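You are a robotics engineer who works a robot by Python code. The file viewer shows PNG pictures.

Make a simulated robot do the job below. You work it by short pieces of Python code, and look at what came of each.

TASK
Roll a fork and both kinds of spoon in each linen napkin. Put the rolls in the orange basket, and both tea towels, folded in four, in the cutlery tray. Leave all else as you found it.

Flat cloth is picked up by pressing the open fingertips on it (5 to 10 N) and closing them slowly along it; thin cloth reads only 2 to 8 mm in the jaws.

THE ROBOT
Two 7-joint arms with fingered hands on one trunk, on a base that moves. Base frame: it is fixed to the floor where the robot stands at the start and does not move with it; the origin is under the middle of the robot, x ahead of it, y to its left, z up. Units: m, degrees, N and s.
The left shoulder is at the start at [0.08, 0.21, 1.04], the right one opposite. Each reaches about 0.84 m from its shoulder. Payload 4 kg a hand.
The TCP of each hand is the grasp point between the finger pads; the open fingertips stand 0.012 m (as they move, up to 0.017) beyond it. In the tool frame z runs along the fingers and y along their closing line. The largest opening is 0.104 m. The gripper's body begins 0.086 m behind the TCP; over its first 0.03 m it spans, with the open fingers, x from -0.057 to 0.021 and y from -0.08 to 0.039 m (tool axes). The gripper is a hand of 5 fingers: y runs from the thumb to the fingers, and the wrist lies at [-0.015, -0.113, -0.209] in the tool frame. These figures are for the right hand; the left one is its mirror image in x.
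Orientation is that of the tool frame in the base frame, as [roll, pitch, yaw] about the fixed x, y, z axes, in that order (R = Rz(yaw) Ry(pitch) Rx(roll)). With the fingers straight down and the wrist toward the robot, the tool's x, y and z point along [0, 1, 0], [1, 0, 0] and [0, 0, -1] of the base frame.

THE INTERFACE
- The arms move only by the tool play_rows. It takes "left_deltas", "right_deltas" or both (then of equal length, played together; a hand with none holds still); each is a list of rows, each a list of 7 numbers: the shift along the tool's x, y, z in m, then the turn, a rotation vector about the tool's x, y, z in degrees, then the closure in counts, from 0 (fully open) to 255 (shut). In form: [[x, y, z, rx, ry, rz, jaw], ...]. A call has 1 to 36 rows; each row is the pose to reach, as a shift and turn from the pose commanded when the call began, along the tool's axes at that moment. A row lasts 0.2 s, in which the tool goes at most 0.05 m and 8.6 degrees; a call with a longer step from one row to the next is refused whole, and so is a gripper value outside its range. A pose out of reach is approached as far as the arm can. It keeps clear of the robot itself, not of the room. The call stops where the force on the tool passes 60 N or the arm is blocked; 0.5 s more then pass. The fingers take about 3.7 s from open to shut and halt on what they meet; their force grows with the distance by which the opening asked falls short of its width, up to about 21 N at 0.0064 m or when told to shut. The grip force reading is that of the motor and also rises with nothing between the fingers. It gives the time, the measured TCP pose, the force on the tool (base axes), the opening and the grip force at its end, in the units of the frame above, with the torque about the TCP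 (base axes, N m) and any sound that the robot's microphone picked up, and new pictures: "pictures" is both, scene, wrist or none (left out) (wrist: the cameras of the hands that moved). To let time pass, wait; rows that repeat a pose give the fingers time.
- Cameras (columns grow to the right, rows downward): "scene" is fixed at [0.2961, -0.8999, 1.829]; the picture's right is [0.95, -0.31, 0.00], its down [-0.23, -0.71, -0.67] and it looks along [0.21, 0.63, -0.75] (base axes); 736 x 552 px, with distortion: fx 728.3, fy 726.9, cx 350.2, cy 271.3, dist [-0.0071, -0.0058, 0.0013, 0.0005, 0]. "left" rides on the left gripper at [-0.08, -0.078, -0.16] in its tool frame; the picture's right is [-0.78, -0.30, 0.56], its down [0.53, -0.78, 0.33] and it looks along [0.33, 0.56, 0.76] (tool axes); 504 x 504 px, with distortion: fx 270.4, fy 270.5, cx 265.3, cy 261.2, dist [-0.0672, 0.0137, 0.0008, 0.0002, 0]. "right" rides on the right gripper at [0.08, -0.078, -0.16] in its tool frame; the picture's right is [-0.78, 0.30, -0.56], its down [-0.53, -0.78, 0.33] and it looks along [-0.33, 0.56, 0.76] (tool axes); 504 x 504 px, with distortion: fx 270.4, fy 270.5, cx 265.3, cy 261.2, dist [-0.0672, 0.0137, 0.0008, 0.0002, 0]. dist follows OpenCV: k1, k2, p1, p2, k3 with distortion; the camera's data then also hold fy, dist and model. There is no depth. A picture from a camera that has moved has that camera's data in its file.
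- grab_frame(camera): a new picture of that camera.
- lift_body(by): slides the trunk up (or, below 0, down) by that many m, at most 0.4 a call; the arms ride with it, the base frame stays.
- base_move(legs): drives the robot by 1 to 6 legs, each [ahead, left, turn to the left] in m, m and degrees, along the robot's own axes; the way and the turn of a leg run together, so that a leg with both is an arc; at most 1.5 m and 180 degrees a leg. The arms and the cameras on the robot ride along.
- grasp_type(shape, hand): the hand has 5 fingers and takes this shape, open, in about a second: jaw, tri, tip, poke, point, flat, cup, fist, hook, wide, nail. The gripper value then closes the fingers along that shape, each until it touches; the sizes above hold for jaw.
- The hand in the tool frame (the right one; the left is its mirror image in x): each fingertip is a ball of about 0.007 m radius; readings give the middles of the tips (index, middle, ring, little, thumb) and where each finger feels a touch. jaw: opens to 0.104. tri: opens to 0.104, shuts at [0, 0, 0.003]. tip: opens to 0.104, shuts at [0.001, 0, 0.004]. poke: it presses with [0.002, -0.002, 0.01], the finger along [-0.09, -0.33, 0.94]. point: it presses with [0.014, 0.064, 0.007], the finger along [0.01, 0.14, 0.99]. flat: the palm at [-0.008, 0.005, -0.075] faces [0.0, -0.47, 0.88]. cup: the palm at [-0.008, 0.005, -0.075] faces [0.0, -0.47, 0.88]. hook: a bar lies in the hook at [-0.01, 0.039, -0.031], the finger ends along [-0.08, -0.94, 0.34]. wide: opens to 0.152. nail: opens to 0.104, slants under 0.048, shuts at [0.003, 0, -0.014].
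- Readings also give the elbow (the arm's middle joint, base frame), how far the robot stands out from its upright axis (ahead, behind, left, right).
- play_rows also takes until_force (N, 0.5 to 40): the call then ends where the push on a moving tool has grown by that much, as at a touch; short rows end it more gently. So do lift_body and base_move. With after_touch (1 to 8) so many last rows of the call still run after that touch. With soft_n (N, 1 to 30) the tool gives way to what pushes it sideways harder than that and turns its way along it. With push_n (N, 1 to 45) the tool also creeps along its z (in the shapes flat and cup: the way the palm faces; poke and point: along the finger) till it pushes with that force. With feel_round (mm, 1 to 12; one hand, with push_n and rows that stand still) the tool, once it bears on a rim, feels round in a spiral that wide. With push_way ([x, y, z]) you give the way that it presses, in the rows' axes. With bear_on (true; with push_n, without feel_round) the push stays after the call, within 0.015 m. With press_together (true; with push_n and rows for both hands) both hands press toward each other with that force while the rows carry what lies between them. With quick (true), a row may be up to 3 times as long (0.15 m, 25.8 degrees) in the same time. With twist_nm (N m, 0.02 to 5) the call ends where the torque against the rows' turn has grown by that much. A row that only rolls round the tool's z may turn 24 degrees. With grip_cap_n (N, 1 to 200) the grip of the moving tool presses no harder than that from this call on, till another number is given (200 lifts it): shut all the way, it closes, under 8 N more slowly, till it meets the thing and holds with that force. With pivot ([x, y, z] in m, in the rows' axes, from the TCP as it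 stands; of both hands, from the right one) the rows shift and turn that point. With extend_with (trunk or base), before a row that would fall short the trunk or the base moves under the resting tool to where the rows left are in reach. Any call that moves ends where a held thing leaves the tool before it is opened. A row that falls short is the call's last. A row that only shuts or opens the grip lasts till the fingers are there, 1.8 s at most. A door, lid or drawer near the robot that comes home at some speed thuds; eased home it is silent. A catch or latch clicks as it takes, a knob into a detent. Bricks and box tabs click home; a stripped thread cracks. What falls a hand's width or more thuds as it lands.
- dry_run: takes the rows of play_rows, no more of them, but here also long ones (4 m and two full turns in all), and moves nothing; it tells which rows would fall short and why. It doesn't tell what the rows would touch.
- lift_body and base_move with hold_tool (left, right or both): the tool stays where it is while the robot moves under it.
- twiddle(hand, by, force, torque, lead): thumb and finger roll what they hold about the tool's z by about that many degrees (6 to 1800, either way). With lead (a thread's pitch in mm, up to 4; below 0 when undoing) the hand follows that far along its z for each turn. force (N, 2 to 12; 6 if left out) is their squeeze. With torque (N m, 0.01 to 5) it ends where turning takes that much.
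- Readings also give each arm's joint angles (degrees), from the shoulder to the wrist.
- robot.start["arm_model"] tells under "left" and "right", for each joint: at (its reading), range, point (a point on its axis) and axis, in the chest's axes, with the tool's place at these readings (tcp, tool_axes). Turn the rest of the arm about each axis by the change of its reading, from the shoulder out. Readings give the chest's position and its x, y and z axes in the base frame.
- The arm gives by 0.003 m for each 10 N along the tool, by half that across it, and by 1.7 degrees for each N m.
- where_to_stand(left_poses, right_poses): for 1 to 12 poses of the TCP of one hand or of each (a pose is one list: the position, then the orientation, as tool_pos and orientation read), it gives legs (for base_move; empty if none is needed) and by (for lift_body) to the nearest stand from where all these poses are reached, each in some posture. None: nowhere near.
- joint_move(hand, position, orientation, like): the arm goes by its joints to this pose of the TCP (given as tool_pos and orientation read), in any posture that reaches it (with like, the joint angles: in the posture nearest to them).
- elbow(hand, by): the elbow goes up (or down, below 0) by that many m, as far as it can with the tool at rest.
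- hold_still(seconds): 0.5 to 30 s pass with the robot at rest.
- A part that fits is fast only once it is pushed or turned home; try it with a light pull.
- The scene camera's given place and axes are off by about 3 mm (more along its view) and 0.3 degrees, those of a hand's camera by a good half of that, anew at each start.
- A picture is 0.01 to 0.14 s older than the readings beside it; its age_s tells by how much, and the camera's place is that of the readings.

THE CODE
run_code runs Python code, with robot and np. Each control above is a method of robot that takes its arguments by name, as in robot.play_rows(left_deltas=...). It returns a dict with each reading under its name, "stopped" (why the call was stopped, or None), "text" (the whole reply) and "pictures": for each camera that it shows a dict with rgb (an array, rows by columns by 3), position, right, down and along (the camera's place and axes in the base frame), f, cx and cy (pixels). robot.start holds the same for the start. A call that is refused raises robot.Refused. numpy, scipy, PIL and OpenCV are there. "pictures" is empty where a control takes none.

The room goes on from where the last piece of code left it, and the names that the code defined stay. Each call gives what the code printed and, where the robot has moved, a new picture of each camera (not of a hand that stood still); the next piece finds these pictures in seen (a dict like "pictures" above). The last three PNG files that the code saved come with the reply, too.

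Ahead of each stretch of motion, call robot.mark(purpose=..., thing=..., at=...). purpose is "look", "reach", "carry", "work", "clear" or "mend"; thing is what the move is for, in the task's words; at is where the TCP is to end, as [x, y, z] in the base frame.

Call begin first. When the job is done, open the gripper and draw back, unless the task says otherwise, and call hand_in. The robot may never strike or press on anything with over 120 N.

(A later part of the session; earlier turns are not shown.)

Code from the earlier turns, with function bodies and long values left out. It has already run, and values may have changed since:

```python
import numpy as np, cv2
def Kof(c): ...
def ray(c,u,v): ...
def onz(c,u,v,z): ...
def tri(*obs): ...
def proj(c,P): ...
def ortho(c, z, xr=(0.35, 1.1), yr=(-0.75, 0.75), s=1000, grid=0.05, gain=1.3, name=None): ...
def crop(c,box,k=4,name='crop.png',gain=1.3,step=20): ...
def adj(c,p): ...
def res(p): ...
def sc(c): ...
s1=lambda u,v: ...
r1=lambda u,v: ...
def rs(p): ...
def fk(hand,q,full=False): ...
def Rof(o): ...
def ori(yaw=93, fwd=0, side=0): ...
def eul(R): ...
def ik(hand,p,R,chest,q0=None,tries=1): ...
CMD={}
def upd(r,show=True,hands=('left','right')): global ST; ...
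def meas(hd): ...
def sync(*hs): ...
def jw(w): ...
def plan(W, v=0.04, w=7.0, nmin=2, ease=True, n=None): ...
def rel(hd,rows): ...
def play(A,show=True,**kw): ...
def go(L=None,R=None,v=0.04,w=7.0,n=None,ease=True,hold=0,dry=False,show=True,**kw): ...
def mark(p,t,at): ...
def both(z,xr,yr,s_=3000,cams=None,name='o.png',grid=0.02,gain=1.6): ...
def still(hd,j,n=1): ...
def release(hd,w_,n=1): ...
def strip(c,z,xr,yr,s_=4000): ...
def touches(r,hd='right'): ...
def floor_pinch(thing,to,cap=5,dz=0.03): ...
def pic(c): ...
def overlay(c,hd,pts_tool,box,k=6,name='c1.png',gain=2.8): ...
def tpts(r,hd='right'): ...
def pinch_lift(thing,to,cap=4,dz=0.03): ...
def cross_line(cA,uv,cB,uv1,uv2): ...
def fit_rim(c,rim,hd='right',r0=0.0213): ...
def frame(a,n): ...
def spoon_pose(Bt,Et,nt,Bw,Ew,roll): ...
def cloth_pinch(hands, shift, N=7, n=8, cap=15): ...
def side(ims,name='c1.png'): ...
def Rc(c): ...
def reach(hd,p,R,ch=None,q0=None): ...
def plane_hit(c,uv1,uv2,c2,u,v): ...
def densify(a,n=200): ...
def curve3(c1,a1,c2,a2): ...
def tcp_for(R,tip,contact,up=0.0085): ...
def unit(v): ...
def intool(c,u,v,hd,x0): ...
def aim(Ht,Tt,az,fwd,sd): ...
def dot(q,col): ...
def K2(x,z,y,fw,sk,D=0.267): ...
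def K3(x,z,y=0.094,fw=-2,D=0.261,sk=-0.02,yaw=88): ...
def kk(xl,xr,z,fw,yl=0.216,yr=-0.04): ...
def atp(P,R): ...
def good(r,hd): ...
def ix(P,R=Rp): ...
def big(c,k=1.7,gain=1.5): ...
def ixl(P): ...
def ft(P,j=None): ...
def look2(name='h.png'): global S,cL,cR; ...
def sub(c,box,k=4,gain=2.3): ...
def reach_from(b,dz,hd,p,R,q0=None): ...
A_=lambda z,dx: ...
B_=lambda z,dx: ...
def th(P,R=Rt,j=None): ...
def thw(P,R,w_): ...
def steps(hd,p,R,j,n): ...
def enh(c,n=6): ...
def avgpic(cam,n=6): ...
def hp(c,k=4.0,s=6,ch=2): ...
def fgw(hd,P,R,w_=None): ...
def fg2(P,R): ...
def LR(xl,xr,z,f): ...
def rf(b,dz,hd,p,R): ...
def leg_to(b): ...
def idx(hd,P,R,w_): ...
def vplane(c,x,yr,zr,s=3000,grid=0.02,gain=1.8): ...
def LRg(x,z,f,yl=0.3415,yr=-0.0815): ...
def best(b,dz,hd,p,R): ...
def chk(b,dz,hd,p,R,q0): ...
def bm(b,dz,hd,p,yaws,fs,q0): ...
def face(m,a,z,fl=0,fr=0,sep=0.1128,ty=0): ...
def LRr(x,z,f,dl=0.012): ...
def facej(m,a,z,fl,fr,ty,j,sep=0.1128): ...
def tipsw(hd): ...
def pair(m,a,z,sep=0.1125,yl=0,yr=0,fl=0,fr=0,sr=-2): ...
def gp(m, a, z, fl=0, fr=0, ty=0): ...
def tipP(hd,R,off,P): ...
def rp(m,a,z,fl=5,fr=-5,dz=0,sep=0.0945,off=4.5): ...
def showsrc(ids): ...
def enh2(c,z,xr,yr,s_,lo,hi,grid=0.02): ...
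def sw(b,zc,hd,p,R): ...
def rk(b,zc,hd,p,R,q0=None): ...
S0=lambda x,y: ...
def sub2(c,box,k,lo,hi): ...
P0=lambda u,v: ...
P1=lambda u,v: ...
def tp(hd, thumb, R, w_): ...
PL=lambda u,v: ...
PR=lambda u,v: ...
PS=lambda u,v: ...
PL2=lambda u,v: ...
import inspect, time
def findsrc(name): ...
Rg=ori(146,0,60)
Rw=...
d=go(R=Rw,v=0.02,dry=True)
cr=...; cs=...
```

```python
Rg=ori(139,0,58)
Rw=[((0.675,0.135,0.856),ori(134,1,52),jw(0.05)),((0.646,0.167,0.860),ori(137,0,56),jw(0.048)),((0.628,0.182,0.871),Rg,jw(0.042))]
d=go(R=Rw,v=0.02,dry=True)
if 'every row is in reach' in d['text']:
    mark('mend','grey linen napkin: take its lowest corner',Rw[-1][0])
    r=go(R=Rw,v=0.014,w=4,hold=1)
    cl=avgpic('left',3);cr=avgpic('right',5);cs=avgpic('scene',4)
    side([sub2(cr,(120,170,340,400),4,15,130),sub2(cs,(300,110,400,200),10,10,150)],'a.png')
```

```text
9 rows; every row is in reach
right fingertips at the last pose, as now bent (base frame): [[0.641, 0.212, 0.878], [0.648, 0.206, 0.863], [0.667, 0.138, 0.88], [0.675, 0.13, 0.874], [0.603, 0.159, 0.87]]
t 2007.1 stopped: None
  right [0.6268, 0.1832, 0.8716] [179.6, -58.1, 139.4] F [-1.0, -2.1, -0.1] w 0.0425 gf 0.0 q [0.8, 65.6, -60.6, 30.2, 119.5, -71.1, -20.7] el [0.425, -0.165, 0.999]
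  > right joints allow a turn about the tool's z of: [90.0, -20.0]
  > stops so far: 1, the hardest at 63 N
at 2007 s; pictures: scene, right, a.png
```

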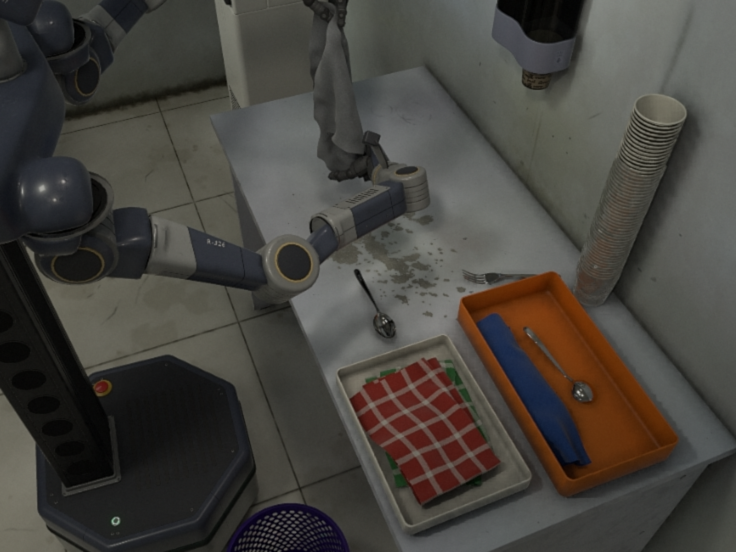

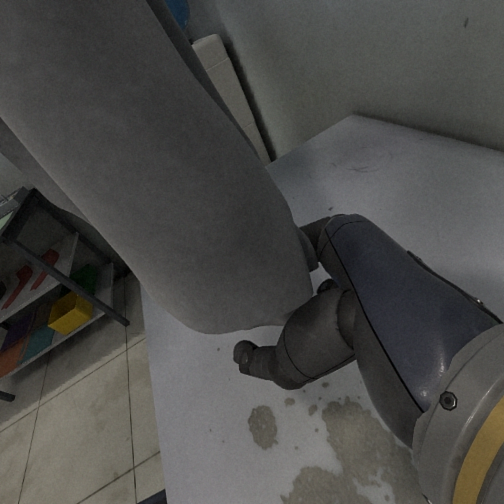

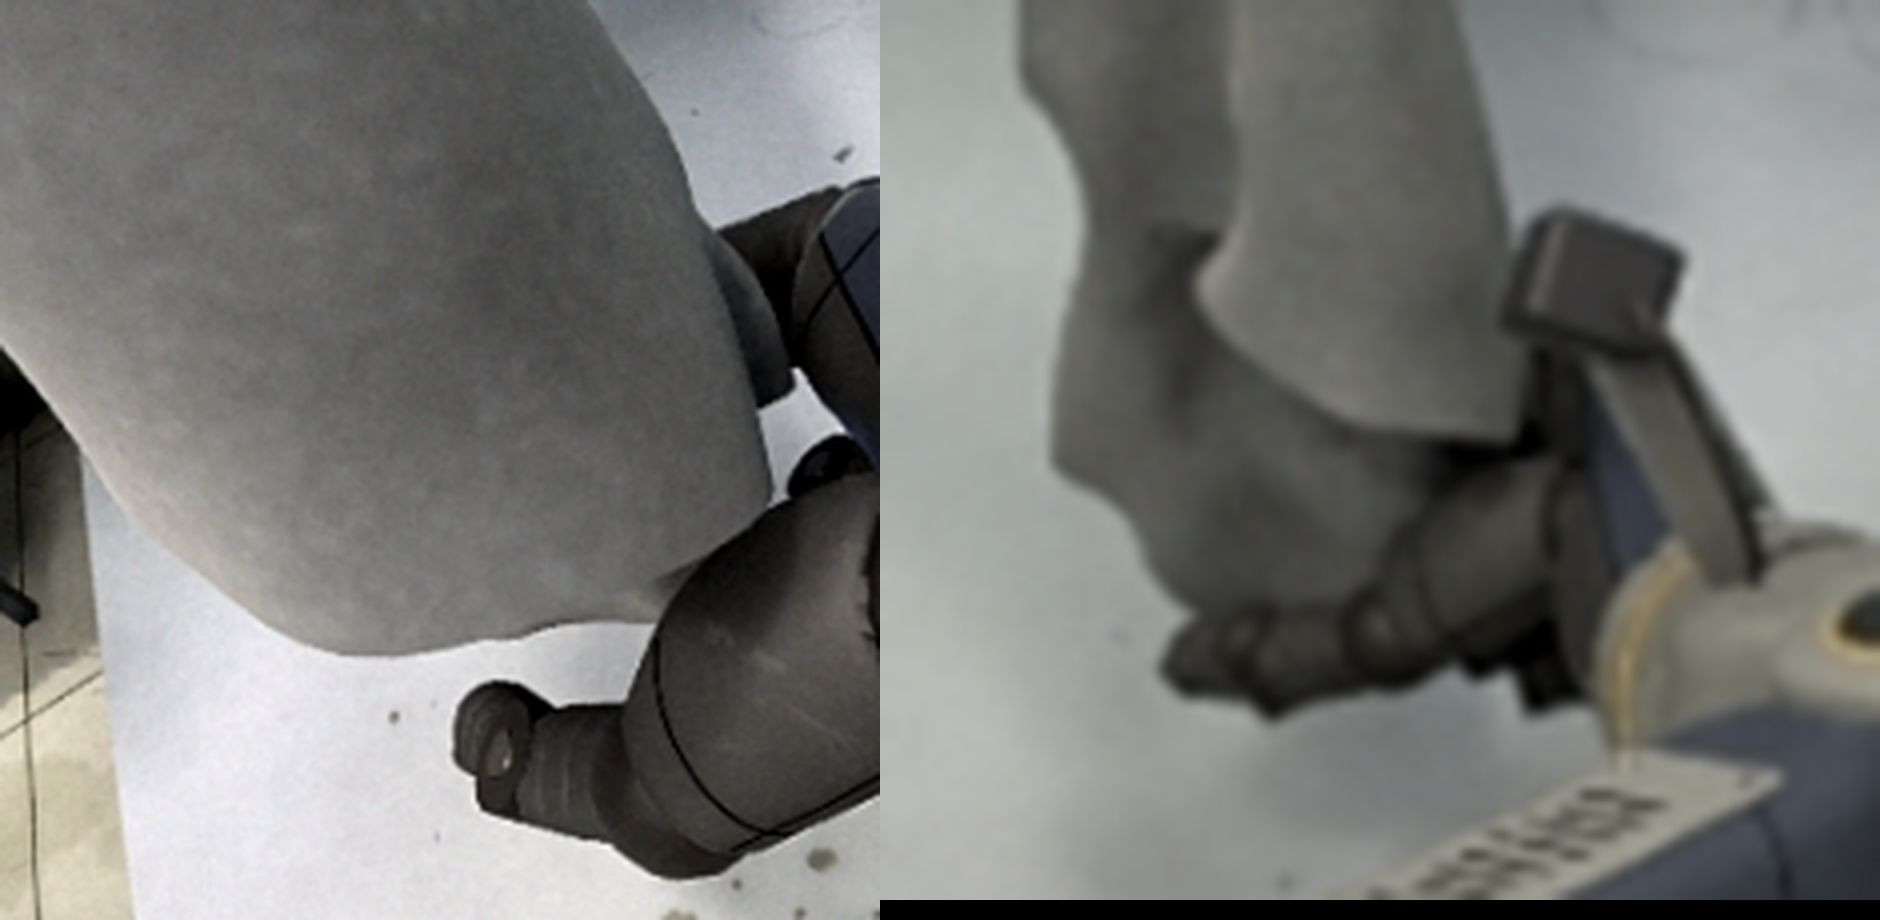

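```python
sync()
mark('mend','grey linen napkin: open it out',[0.61,-0.02,1.03])
p,R=CMD['right']
r=play({'right':[(p,R,j) for j in (175,200,225,245,255,255,255)]},grip_cap_n=14)
print(r['right_fingertips'],good(r,'right'))
Rw=[((0.632,0.12,0.895),ori(128,2,50),255),((0.625,0.05,0.96),ori(112,8,34),255),((0.61,0.01,1.03),ori(100,14,20),255)]
Lw=[((0.632,0.228,1.155),ori(78,20,-12),255),((0.625,0.255,1.12),ori(78,18,-12),255),((0.615,0.28,1.07),ori(78,16,-12),255)]
d=go(L=Lw,R=Rw,v=0.02,dry=True)
if 'every row is in reach' in d['text']:
    r=go(L=Lw,R=Rw,v=0.018,w=5,hold=3)
    print(good(r,'left'),good(r,'right'))
    time.sleep(1.0)
    cl=avgpic('left',3);cr=avgpic('right',3);cs=avgpic('scene',3)
    side([big(cl,1.7,1.8),big(cr,1.7,2.0)],'a.png');sub2(cs,(260,20,440,260),4,10,150).save('b.png')
```

```text
t 2010.4 stopped: None
  right [0.6267, 0.1827, 0.8717] [179.6, -58.1, 139.4] F [-0.9, -2.1, -0.3] w 0.0073 gf 13.9 q [0.9, 65.6, -60.6, 30.3, 119.5, -71.1, -20.7] el [0.424, -0.165, 0.999]
  > left_mean force: [-1.75, 0.66, -0.59]
  > right_mean force: [-0.97, -2.11, -0.32]
  > right joints allow a turn about the tool's z of: [90.0, -20.0]
  > stops so far: 1, the hardest at 63 N
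[[0.0084, 0.0076, 0.0021], [-0.0083, 0.0056, 0.0019], [-0.0254, -0.0053, -0.065], [-0.0371, -0.0049, -0.0702], [0.0014, -0.0026, 0.0004]] (0.0125, 0.0125)
15 rows; every row is in reach
left fingertips at the last pose, as now bent (base frame): [[0.624, 0.267, 1.07], [0.617, 0.289, 1.068], [0.603, 0.321, 1.126], [0.603, 0.334, 1.127], [0.613, 0.277, 1.069]]
right fingertips at the last pose, as now bent (base frame): [[0.615, 0.019, 1.032], [0.619, 0.003, 1.027], [0.601, -0.039, 1.081], [0.603, -0.051, 1.081], [0.607, 0.01, 1.03]]
t 2014.4 stopped: None
  left [0.6153, 0.28, 1.07] [163.7, 11.2, 74.5] F [-1.0, 0.6, 0.4] w 0.0 gf 20.0 q [63.1, 80.9, -58.7, 105.3, 74.8, -69.8, 28.5] el [0.282, 0.5491, 1.073]
  right [0.6099, 0.0094, 1.0312] [165.3, -19.6, 105.2] F [-0.2, 0.5, -2.7] w 0.0024 gf 14.3 q [45.2, 87.5, -74.6, 107.9, 62.4, -59.4, 60.7] el [0.351, -0.369, 1.112]
  > left_mean force: [-1.05, 0.61, 0.6]
  > right_mean force: [-0.32, 0.44, -2.75]
  > left joints allow a turn about the tool's z of: [130.0, -90.0]
  > right joints allow a turn about the tool's z of: [140.0, -190.0]
  > stops so far: 1, the hardest at 63 N
(0.0127, 0.0145) (0.0121, 0.0121)
at 2016 s; pictures: scene, right, left, a.png, b.png
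```

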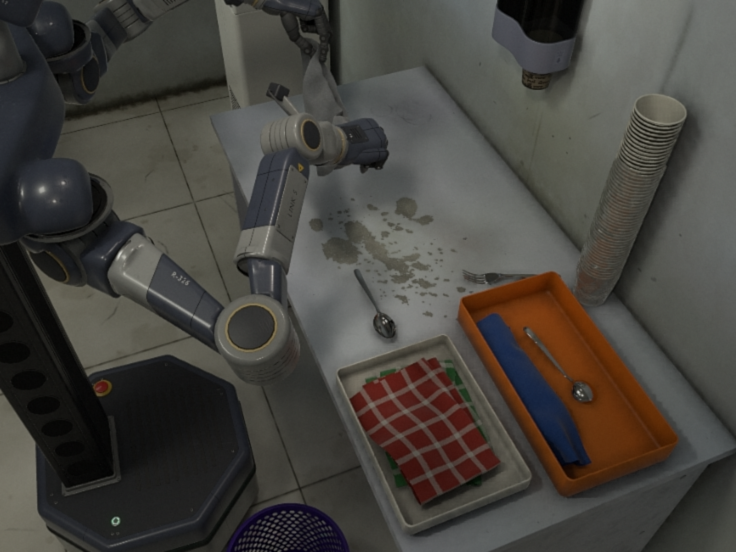

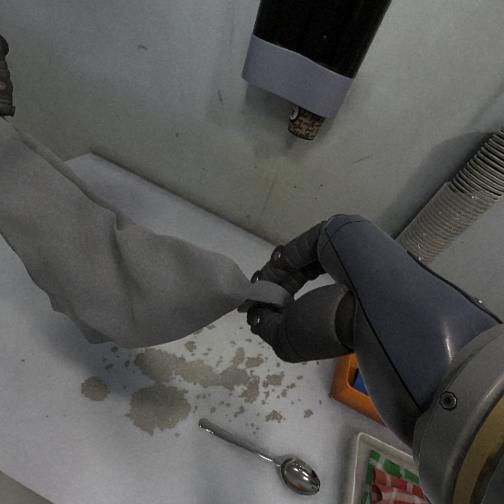

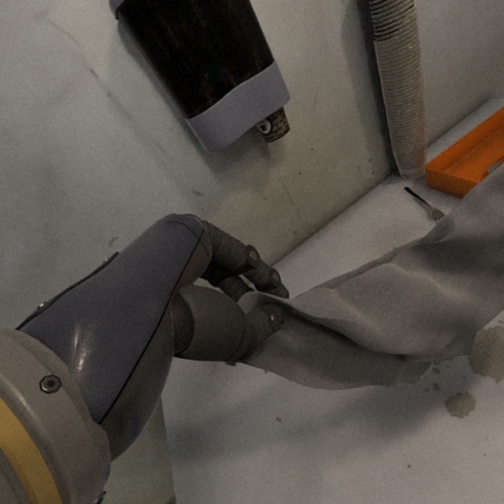

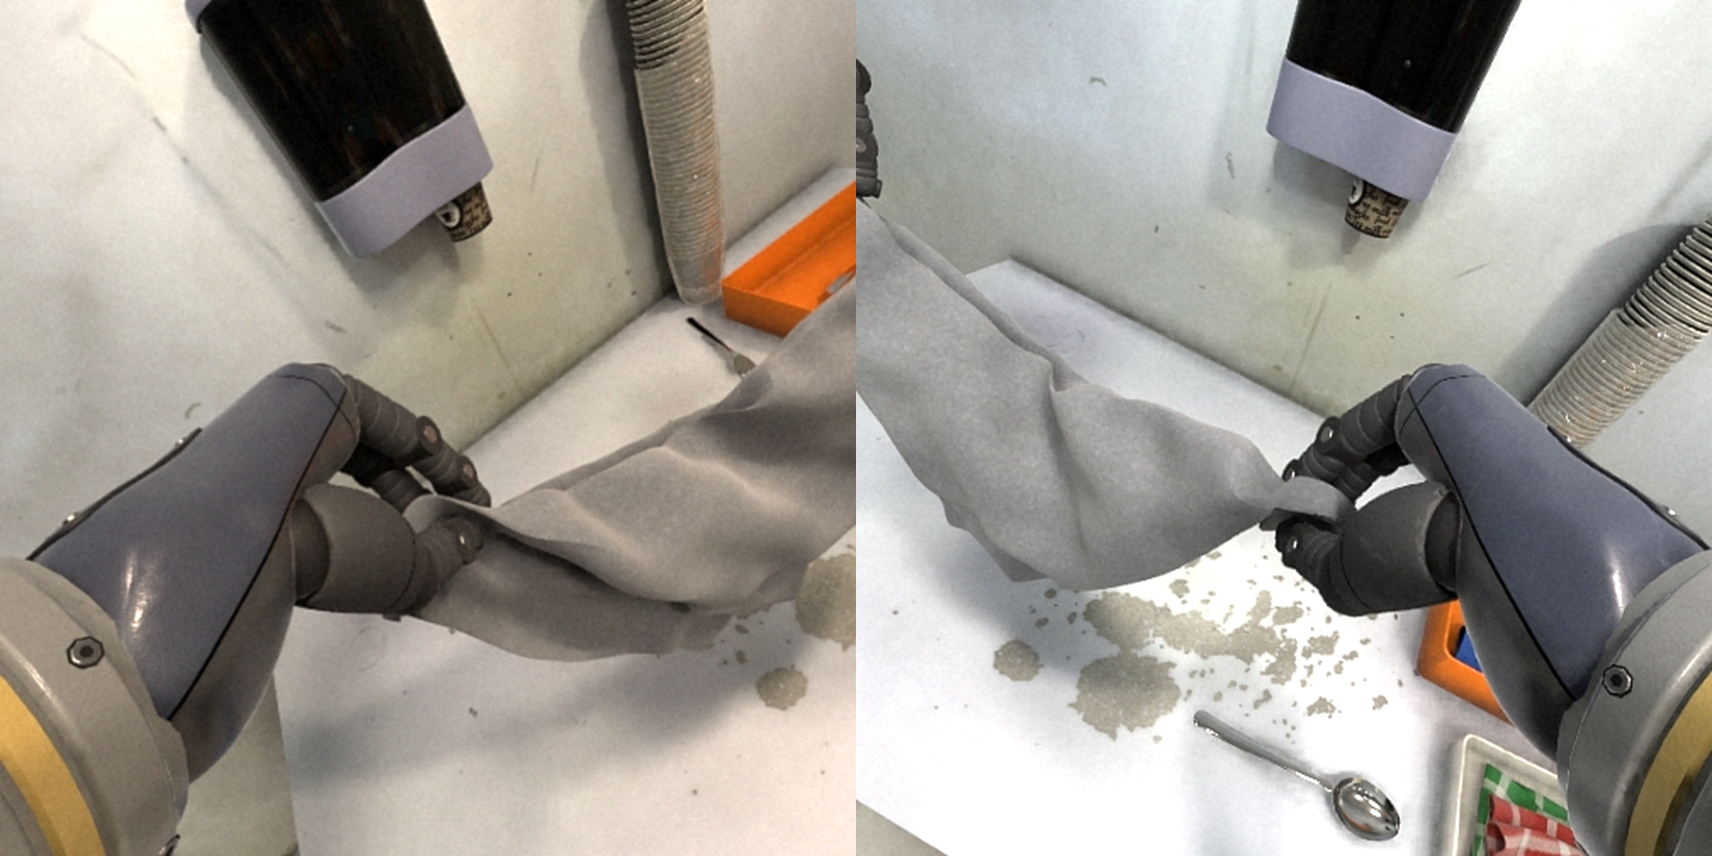

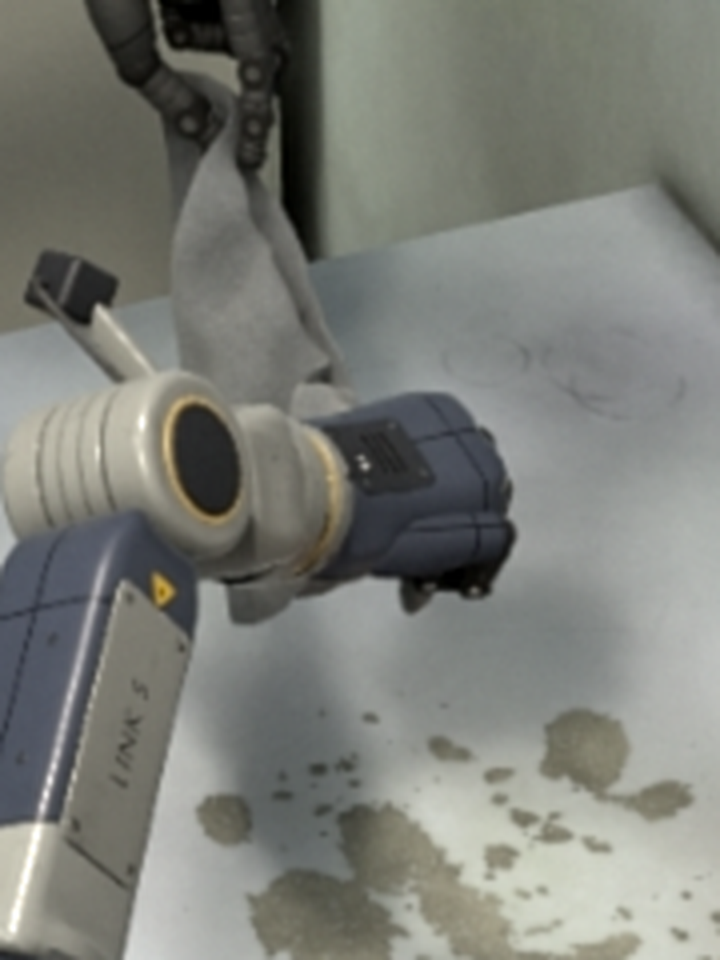

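```python
cl=avgpic('left',8);cr=avgpic('right',8)
sub2(cr,(0,100,300,370),5,50,115).save('a.png');sub2(cl,(230,150,504,410),5,35,110).save('b.png')
```

```text
at 2016 s; pictures: a.png, b.png
```

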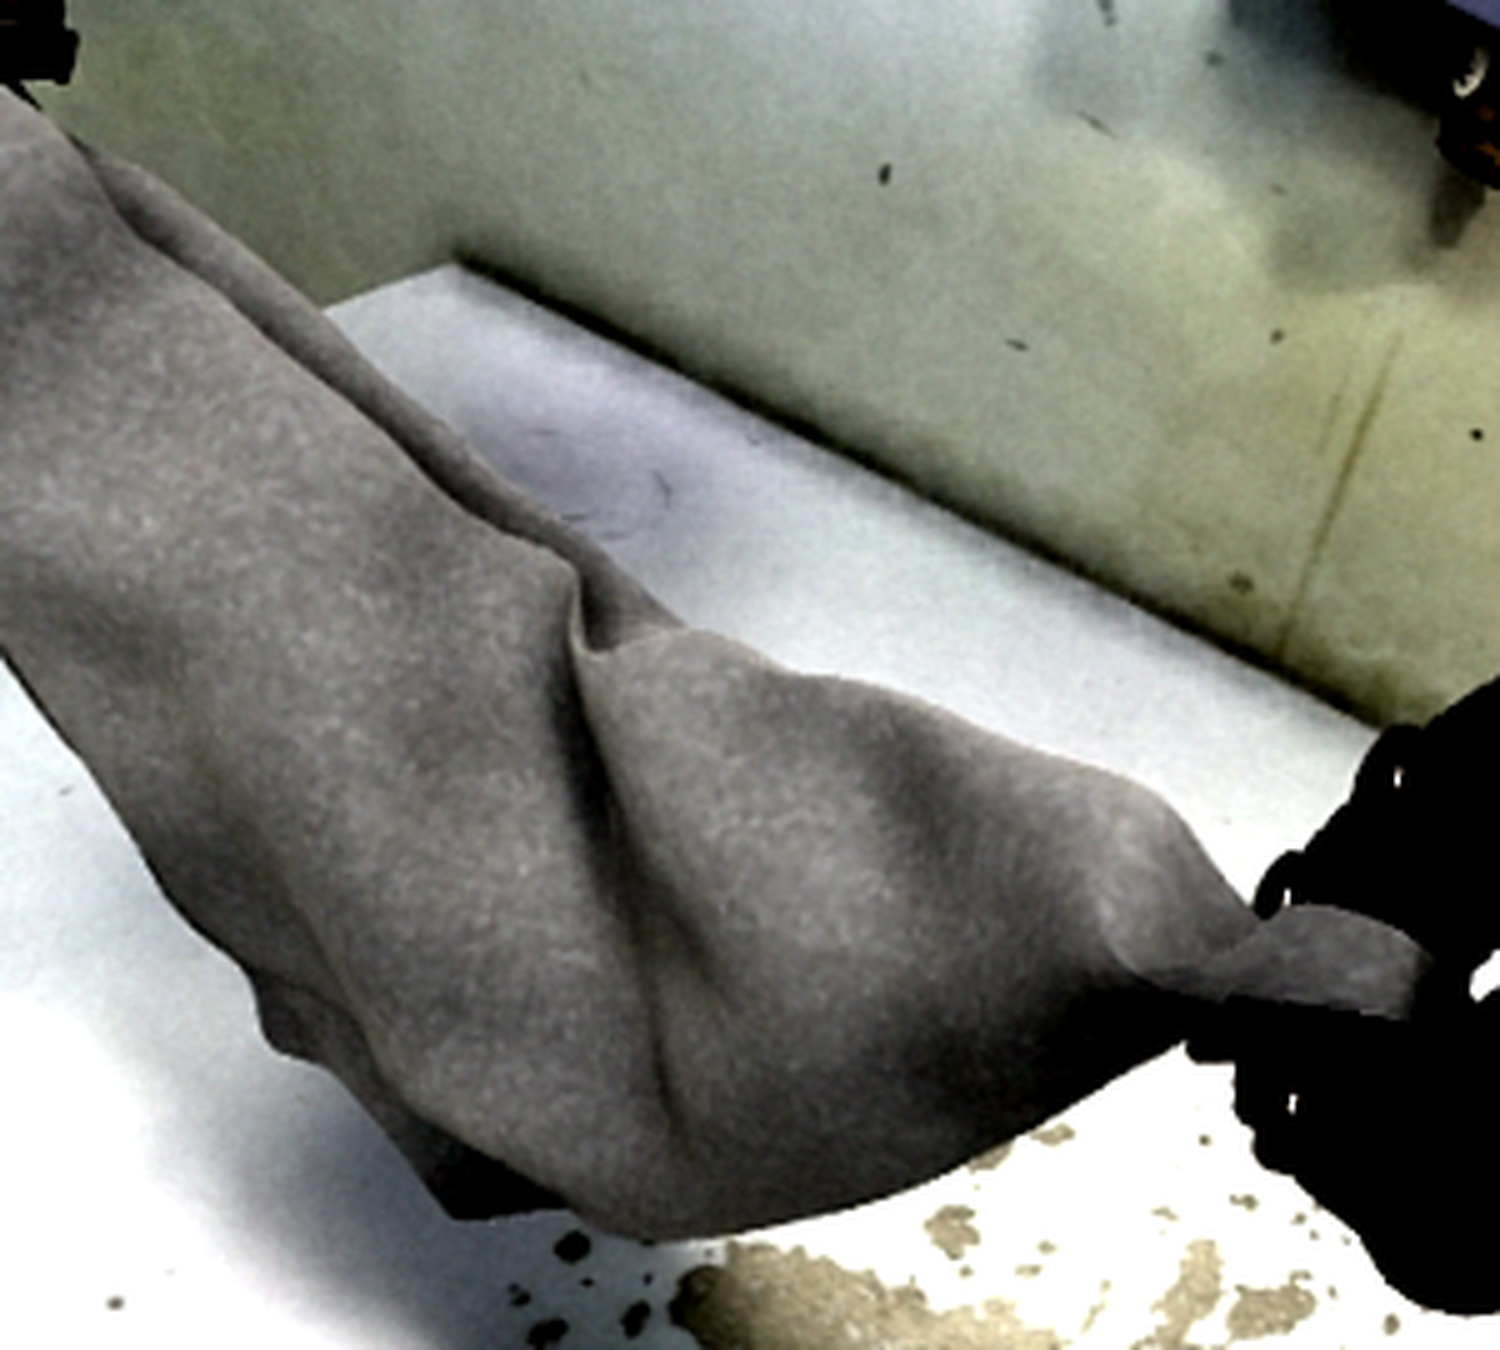

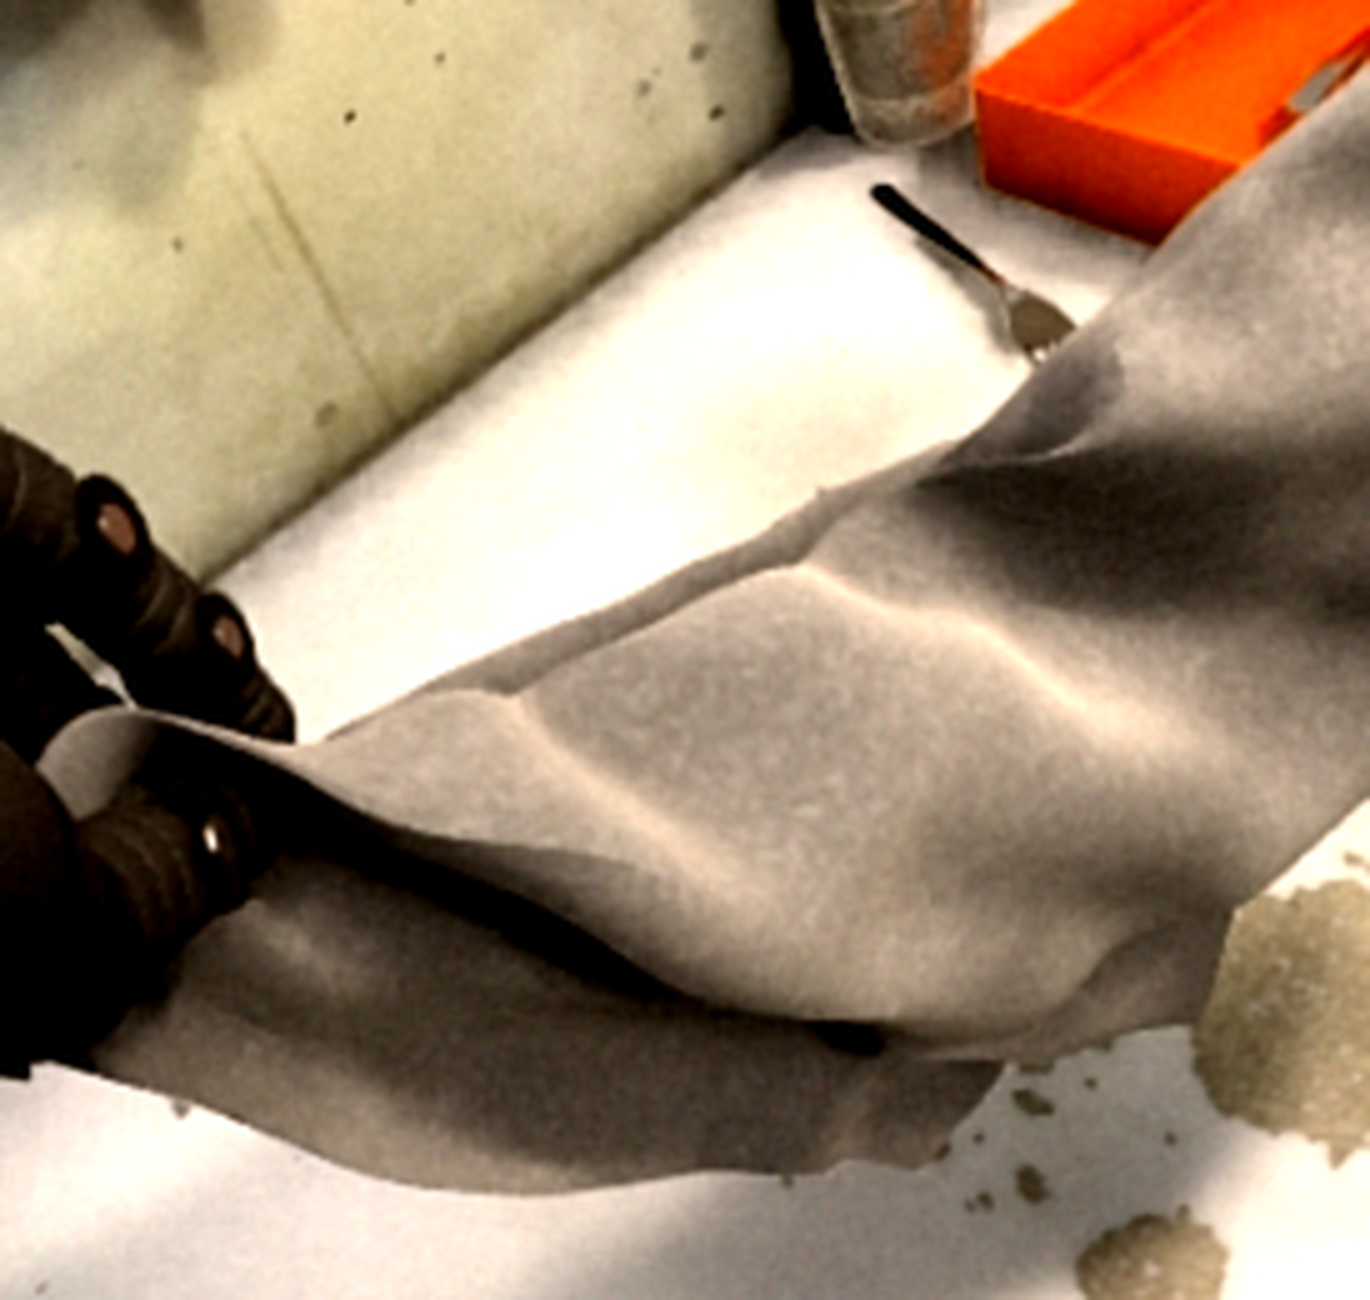

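```python
sync()
Rw=[((0.61,0.03,1.12),ori(100,17,20),255),((0.61,0.07,1.20),ori(100,20,20),255)]
Lw=[((0.612,0.255,0.985),ori(80,10,-25),255),((0.612,0.175,0.925),ori(84,4,-42),255)]
d=go(L=Lw,R=Rw,v=0.02,dry=True)
if 'every row is in reach' in d['text']:
    mark('mend','grey linen napkin: hang it by a corner',Rw[-1][0])
    r=go(L=Lw,R=Rw,v=0.02,w=5,show=False)
    p,R=CMD['left']
    r=play({'left':[(p,R,jw(0.02)),(p+[0,0.01,0.002],R,jw(0.04))]},show=False)
    r=go(L=[((0.605,0.25,0.92),ori(86,3,-50),jw(0.05))],v=0.02,hold=4)
    print(good(r,'right'))
    time.sleep(1.5)
    cl=avgpic('left',3);cr=avgpic('right',3);cs=avgpic('scene',3)
    side([big(cl,1.7,1.8),big(cr,1.7,2.0)],'a.png');sub2(cs,(260,20,440,260),4,10,150).save('b.png')
```

```text
12 rows; every row is in reach
left fingertips at the last pose, as now bent (base frame): [[0.621, 0.162, 0.929], [0.613, 0.181, 0.919], [0.612, 0.237, 0.957], [0.612, 0.249, 0.952], [0.61, 0.171, 0.927]]
right fingertips at the last pose, as now bent (base frame): [[0.615, 0.081, 1.202], [0.618, 0.066, 1.196], [0.596, 0.022, 1.248], [0.597, 0.009, 1.248], [0.607, 0.073, 1.198]]
t 2022.8 stopped: None
  left [0.6046, 0.2493, 0.9203] [175.0, 49.9, 82.4] F [-0.5, 0.3, 0.1] w 0.0493 gf 0.1 q [70.1, 48.8, -69.5, 95.2, 86.2, -59.3, 18.9] el [0.221, 0.493, 0.929]
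  > left_mean force: [-0.28, 0.44, -0.02]
  > right_mean force: [-1.33, -0.15, -3.29]
  > left joints allow a turn about the tool's z of: [110.0, -170.0]
  > stops so far: 1, the hardest at 63 N
(0.0127, 0.0127)
at 2025 s; pictures: scene, right, left, a.png, b.png
```

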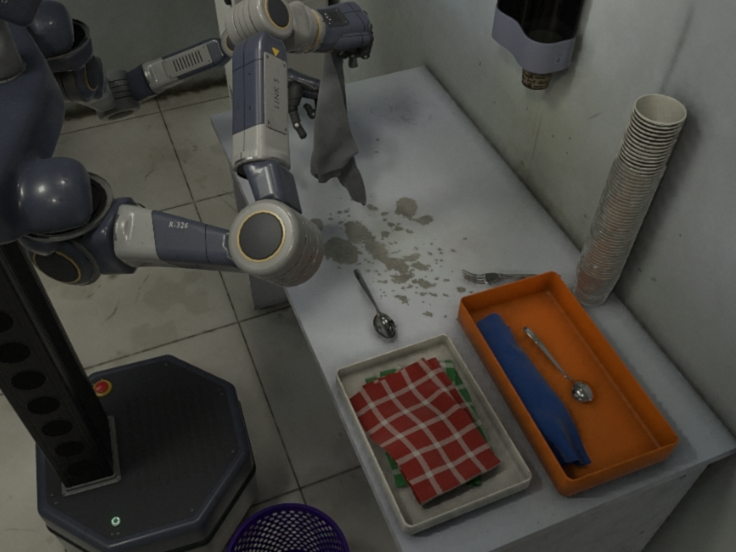

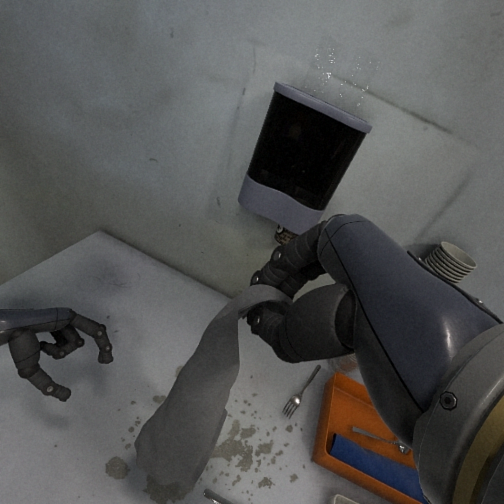

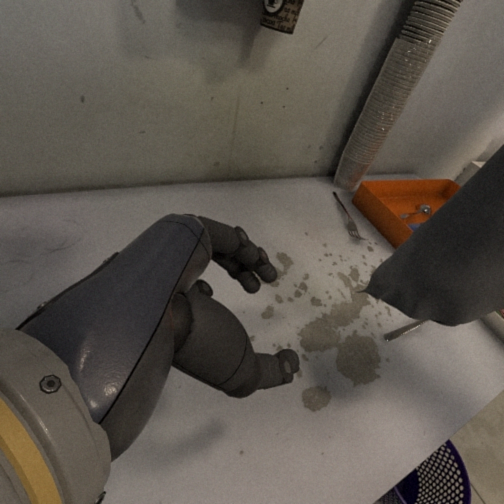

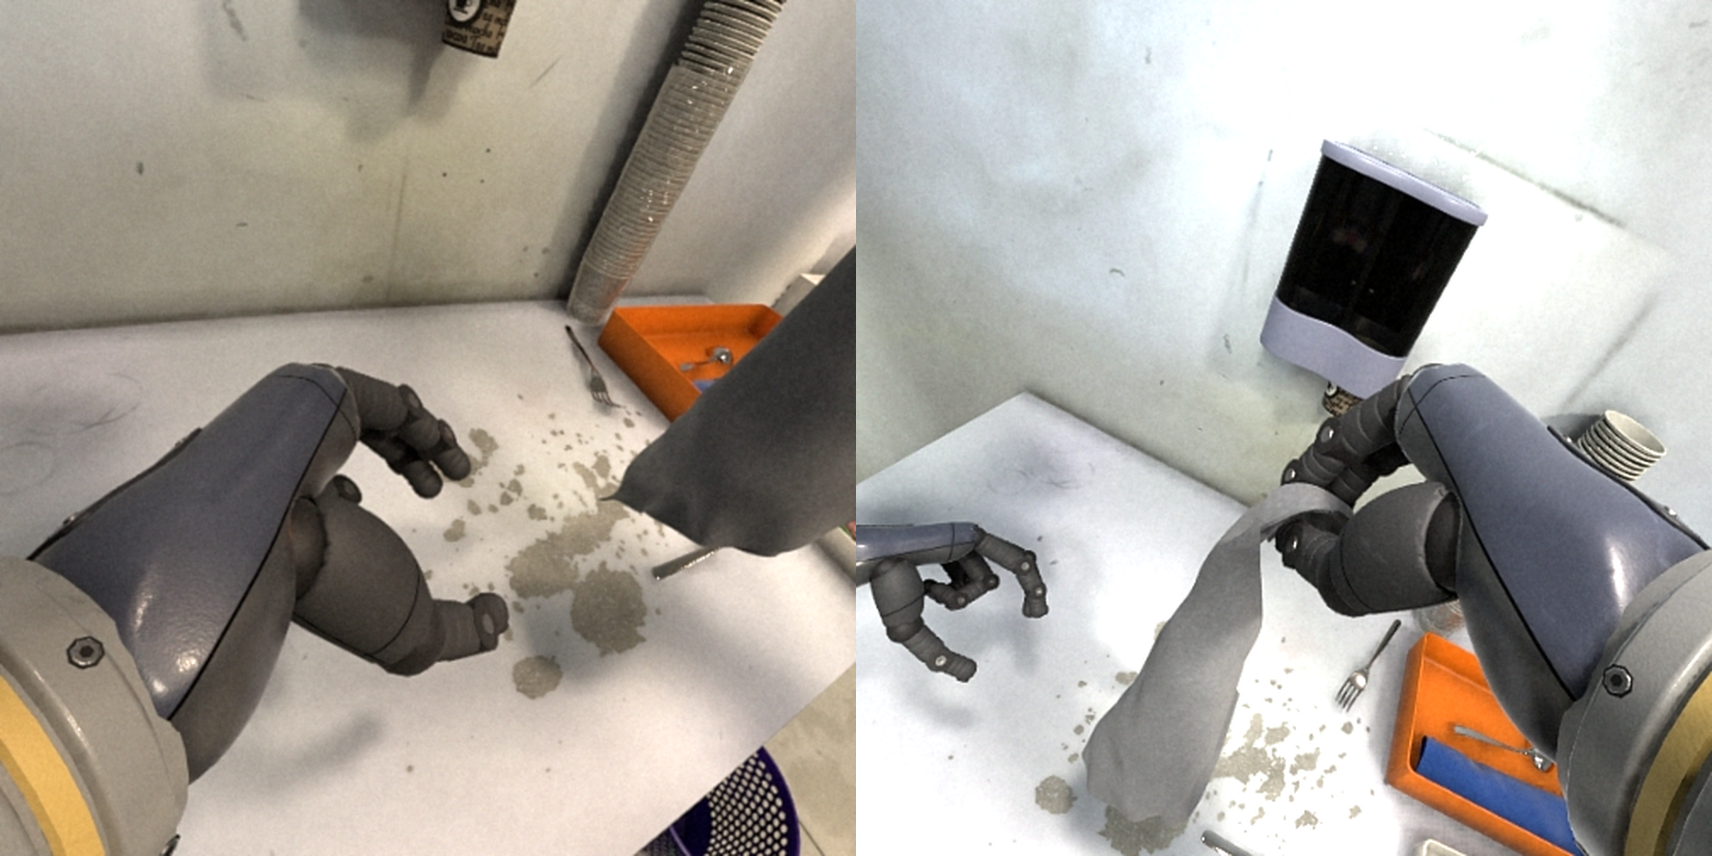

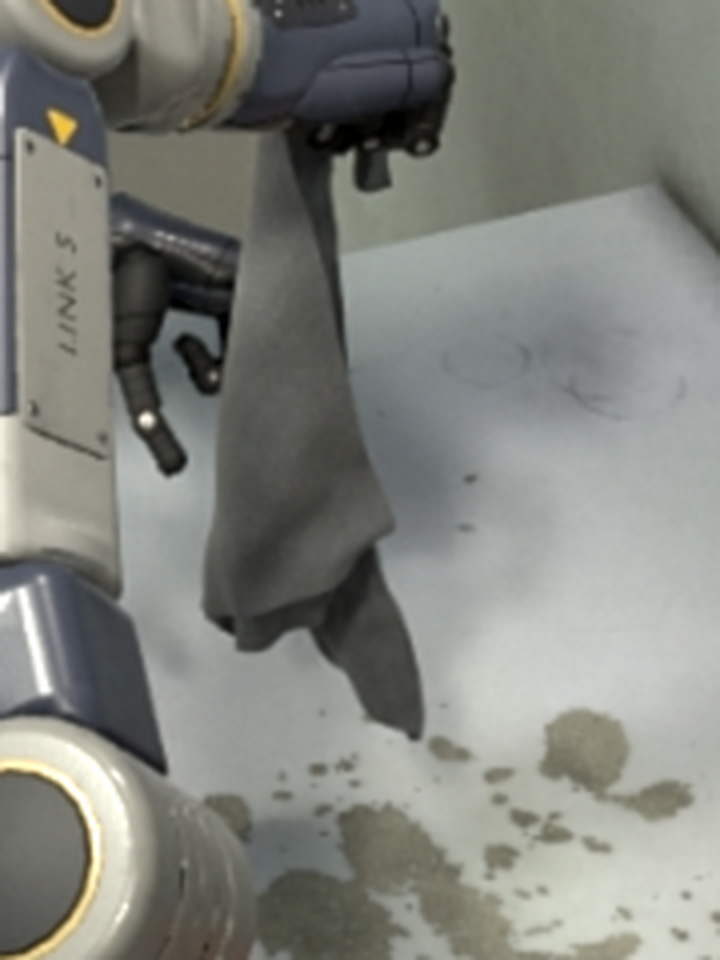

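```python
cl=avgpic('left',8);cr=avgpic('right',8);cs=avgpic('scene',8)
side([sub2(cr,(120,340,260,504),6,40,120),sub2(cs,(300,120,380,215),10,25,110)],'a.png');sub2(cl,(340,140,504,340),5,20,75).save('b.png')
P,e=tri((cr,224.7,407),(cs,358.7,152));print(P,e,np.linalg.norm(P-meas('right')[0]))
P,e=tri((cl,352,293),(cs,364.5,205));print(P,e,np.linalg.norm(P-meas('right')[0]))
```

```text
[0.6239 0.0538 1.0099] [0.0024, 0.0024] 0.19088808239384666
[0.6478 0.0946 0.836 ] [0.0009, 0.0009] 0.36628226820308957
at 2025 s; pictures: a.png, b.png
```

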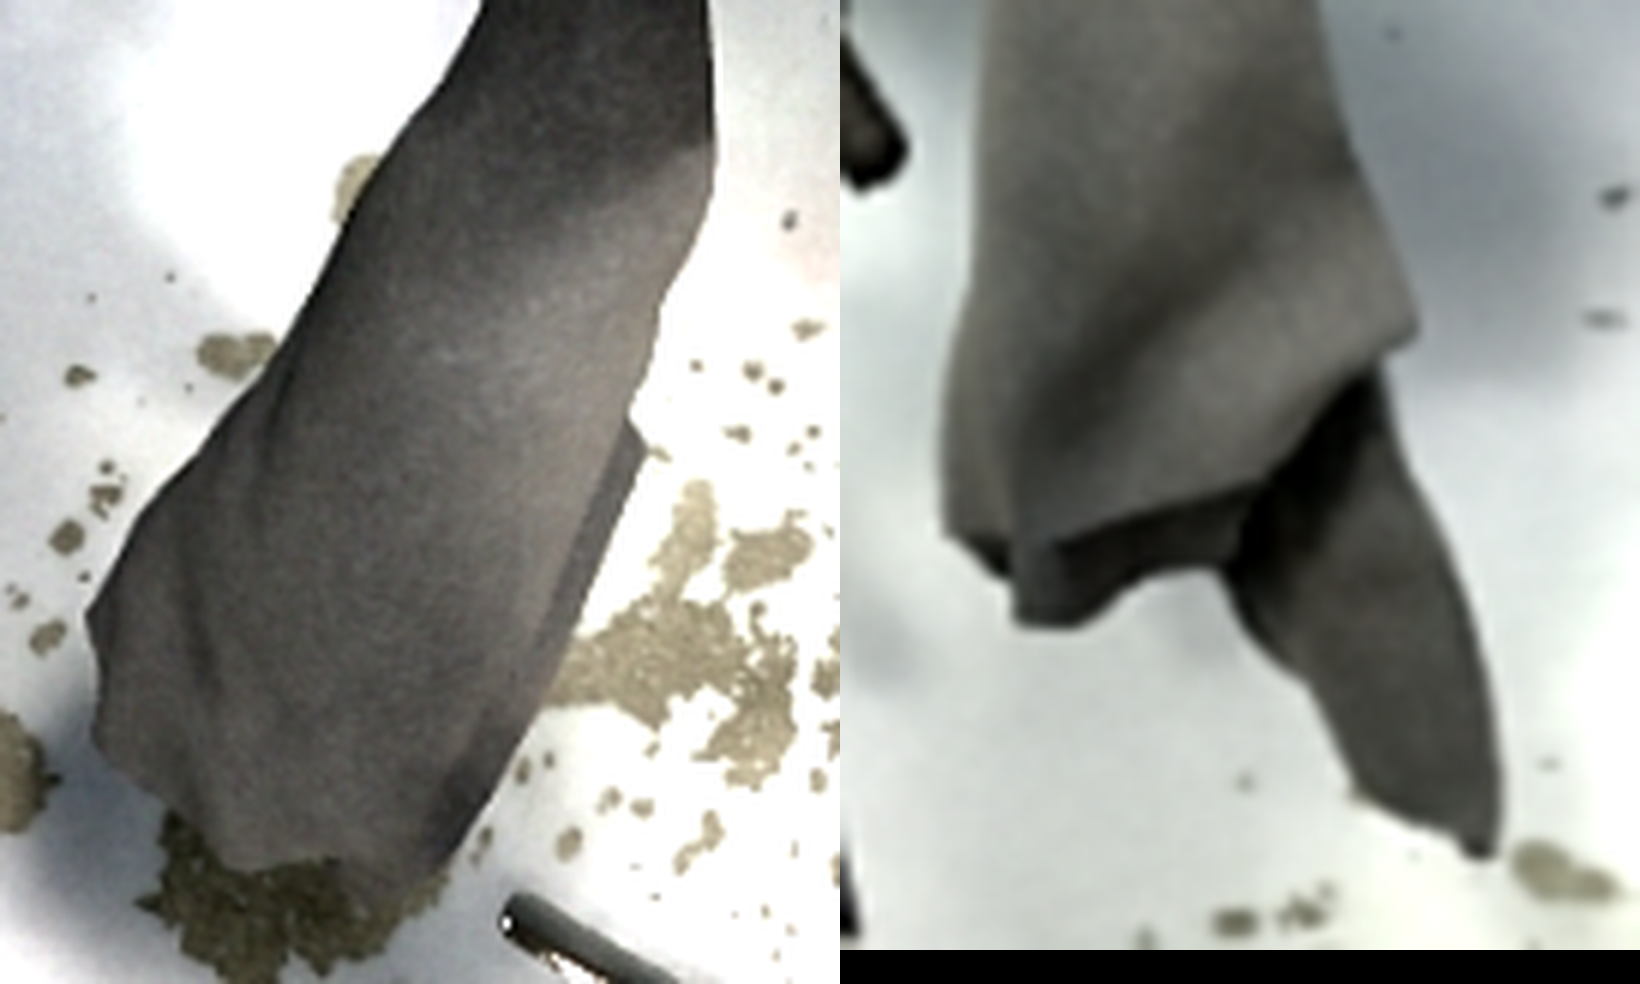

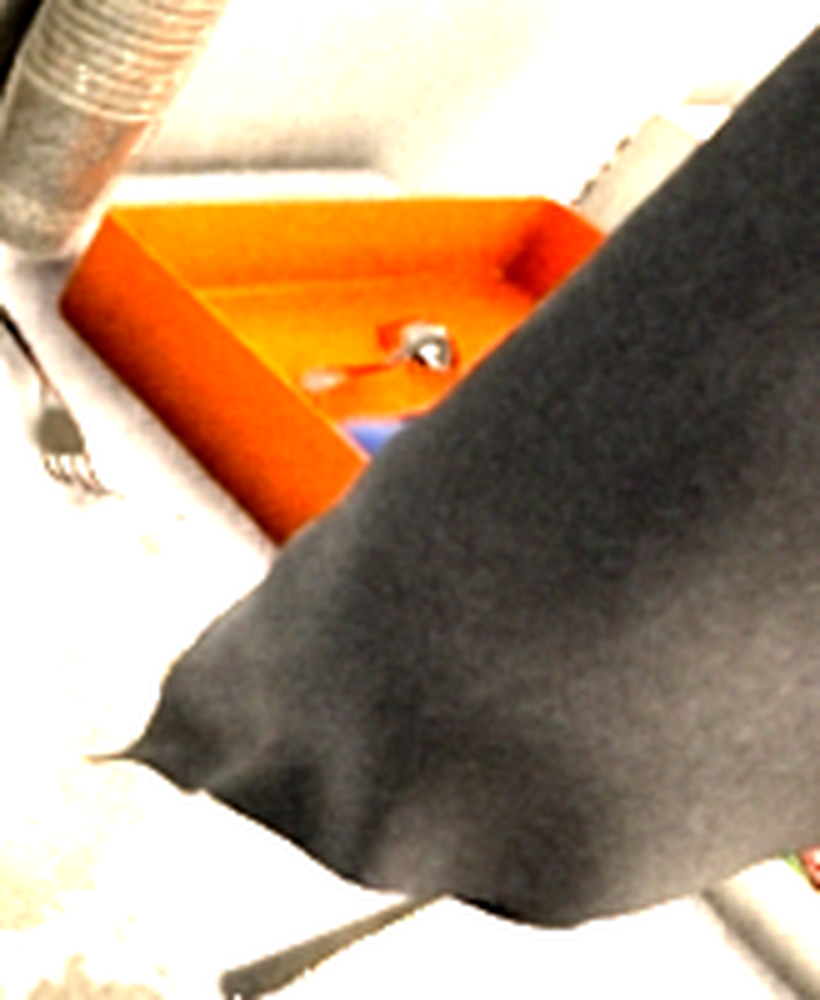

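```python
sync()
Rw=[((0.60,0.06,1.20),ori(130,20,5),255),((0.585,0.05,1.20),ori(160,18,-12),255),((0.57,0.05,1.20),ori(188,15,-25),255)]
Lw=[((0.62,0.245,0.95),ori(75,4,-50),None),((0.645,0.22,0.975),ori(62,4,-52),None),((0.655,0.19,0.99),ori(52,4,-54),None)]
d=go(L=Lw,R=Rw,v=0.02,dry=True)
if 'every row is in reach' in d['text']:
    mark('mend','grey linen napkin: free its caught corner',Lw[-1][0])
    r=go(L=Lw,R=Rw,v=0.02,w=5,hold=3)
    print(good(r,'right'))
    time.sleep(1.8)
    cl=avgpic('left',5);cr=avgpic('right',3);cs=avgpic('scene',3)
    side([big(cl,1.7,2.2),big(cr,1.7,2.0)],'a.png');sub2(cs,(260,20,440,260),4,10,150).save('b.png')
```

```text
15 rows; every row is in reach
left fingertips at the last pose, as now bent (base frame): [[0.675, 0.164, 0.996], [0.682, 0.171, 0.982], [0.686, 0.241, 1.001], [0.692, 0.251, 0.996], [0.628, 0.208, 0.986]]
right fingertips at the last pose, as now bent (base frame): [[0.562, 0.058, 1.195], [0.578, 0.055, 1.201], [0.568, 0.028, 1.267], [0.577, 0.026, 1.275], [0.57, 0.048, 1.198]]
t 2029.8 stopped: None
  left [0.6553, 0.1899, 0.9901] [173.6, 53.8, 46.8] F [-1.0, -0.1, -0.6] w 0.0495 gf 0.1 q [35.8, 70.4, -55.7, 52.0, 115.1, -83.7, -10.2] el [0.379, 0.454, 1.02]
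  right [0.5704, 0.0503, 1.2001] [163.7, 24.2, -178.8] F [-0.6, 0.4, -2.1] w 0.0022 gf 13.6 q [28.3, 94.9, -43.3, 82.2, 105.0, -81.7, -42.6] el [0.412, -0.297, 1.142]
  > left_mean force: [-0.87, -0.18, -0.5]
  > right_mean force: [-0.59, 0.32, -1.81]
  > left joints allow a turn about the tool's z of: [40.0, -110.0]
  > right joints allow a turn about the tool's z of: [70.0, -60.0]
  > stops so far: 1, the hardest at 63 N
(0.0123, 0.0123)
at 2030 s; pictures: scene, right, left, a.png, b.png
```

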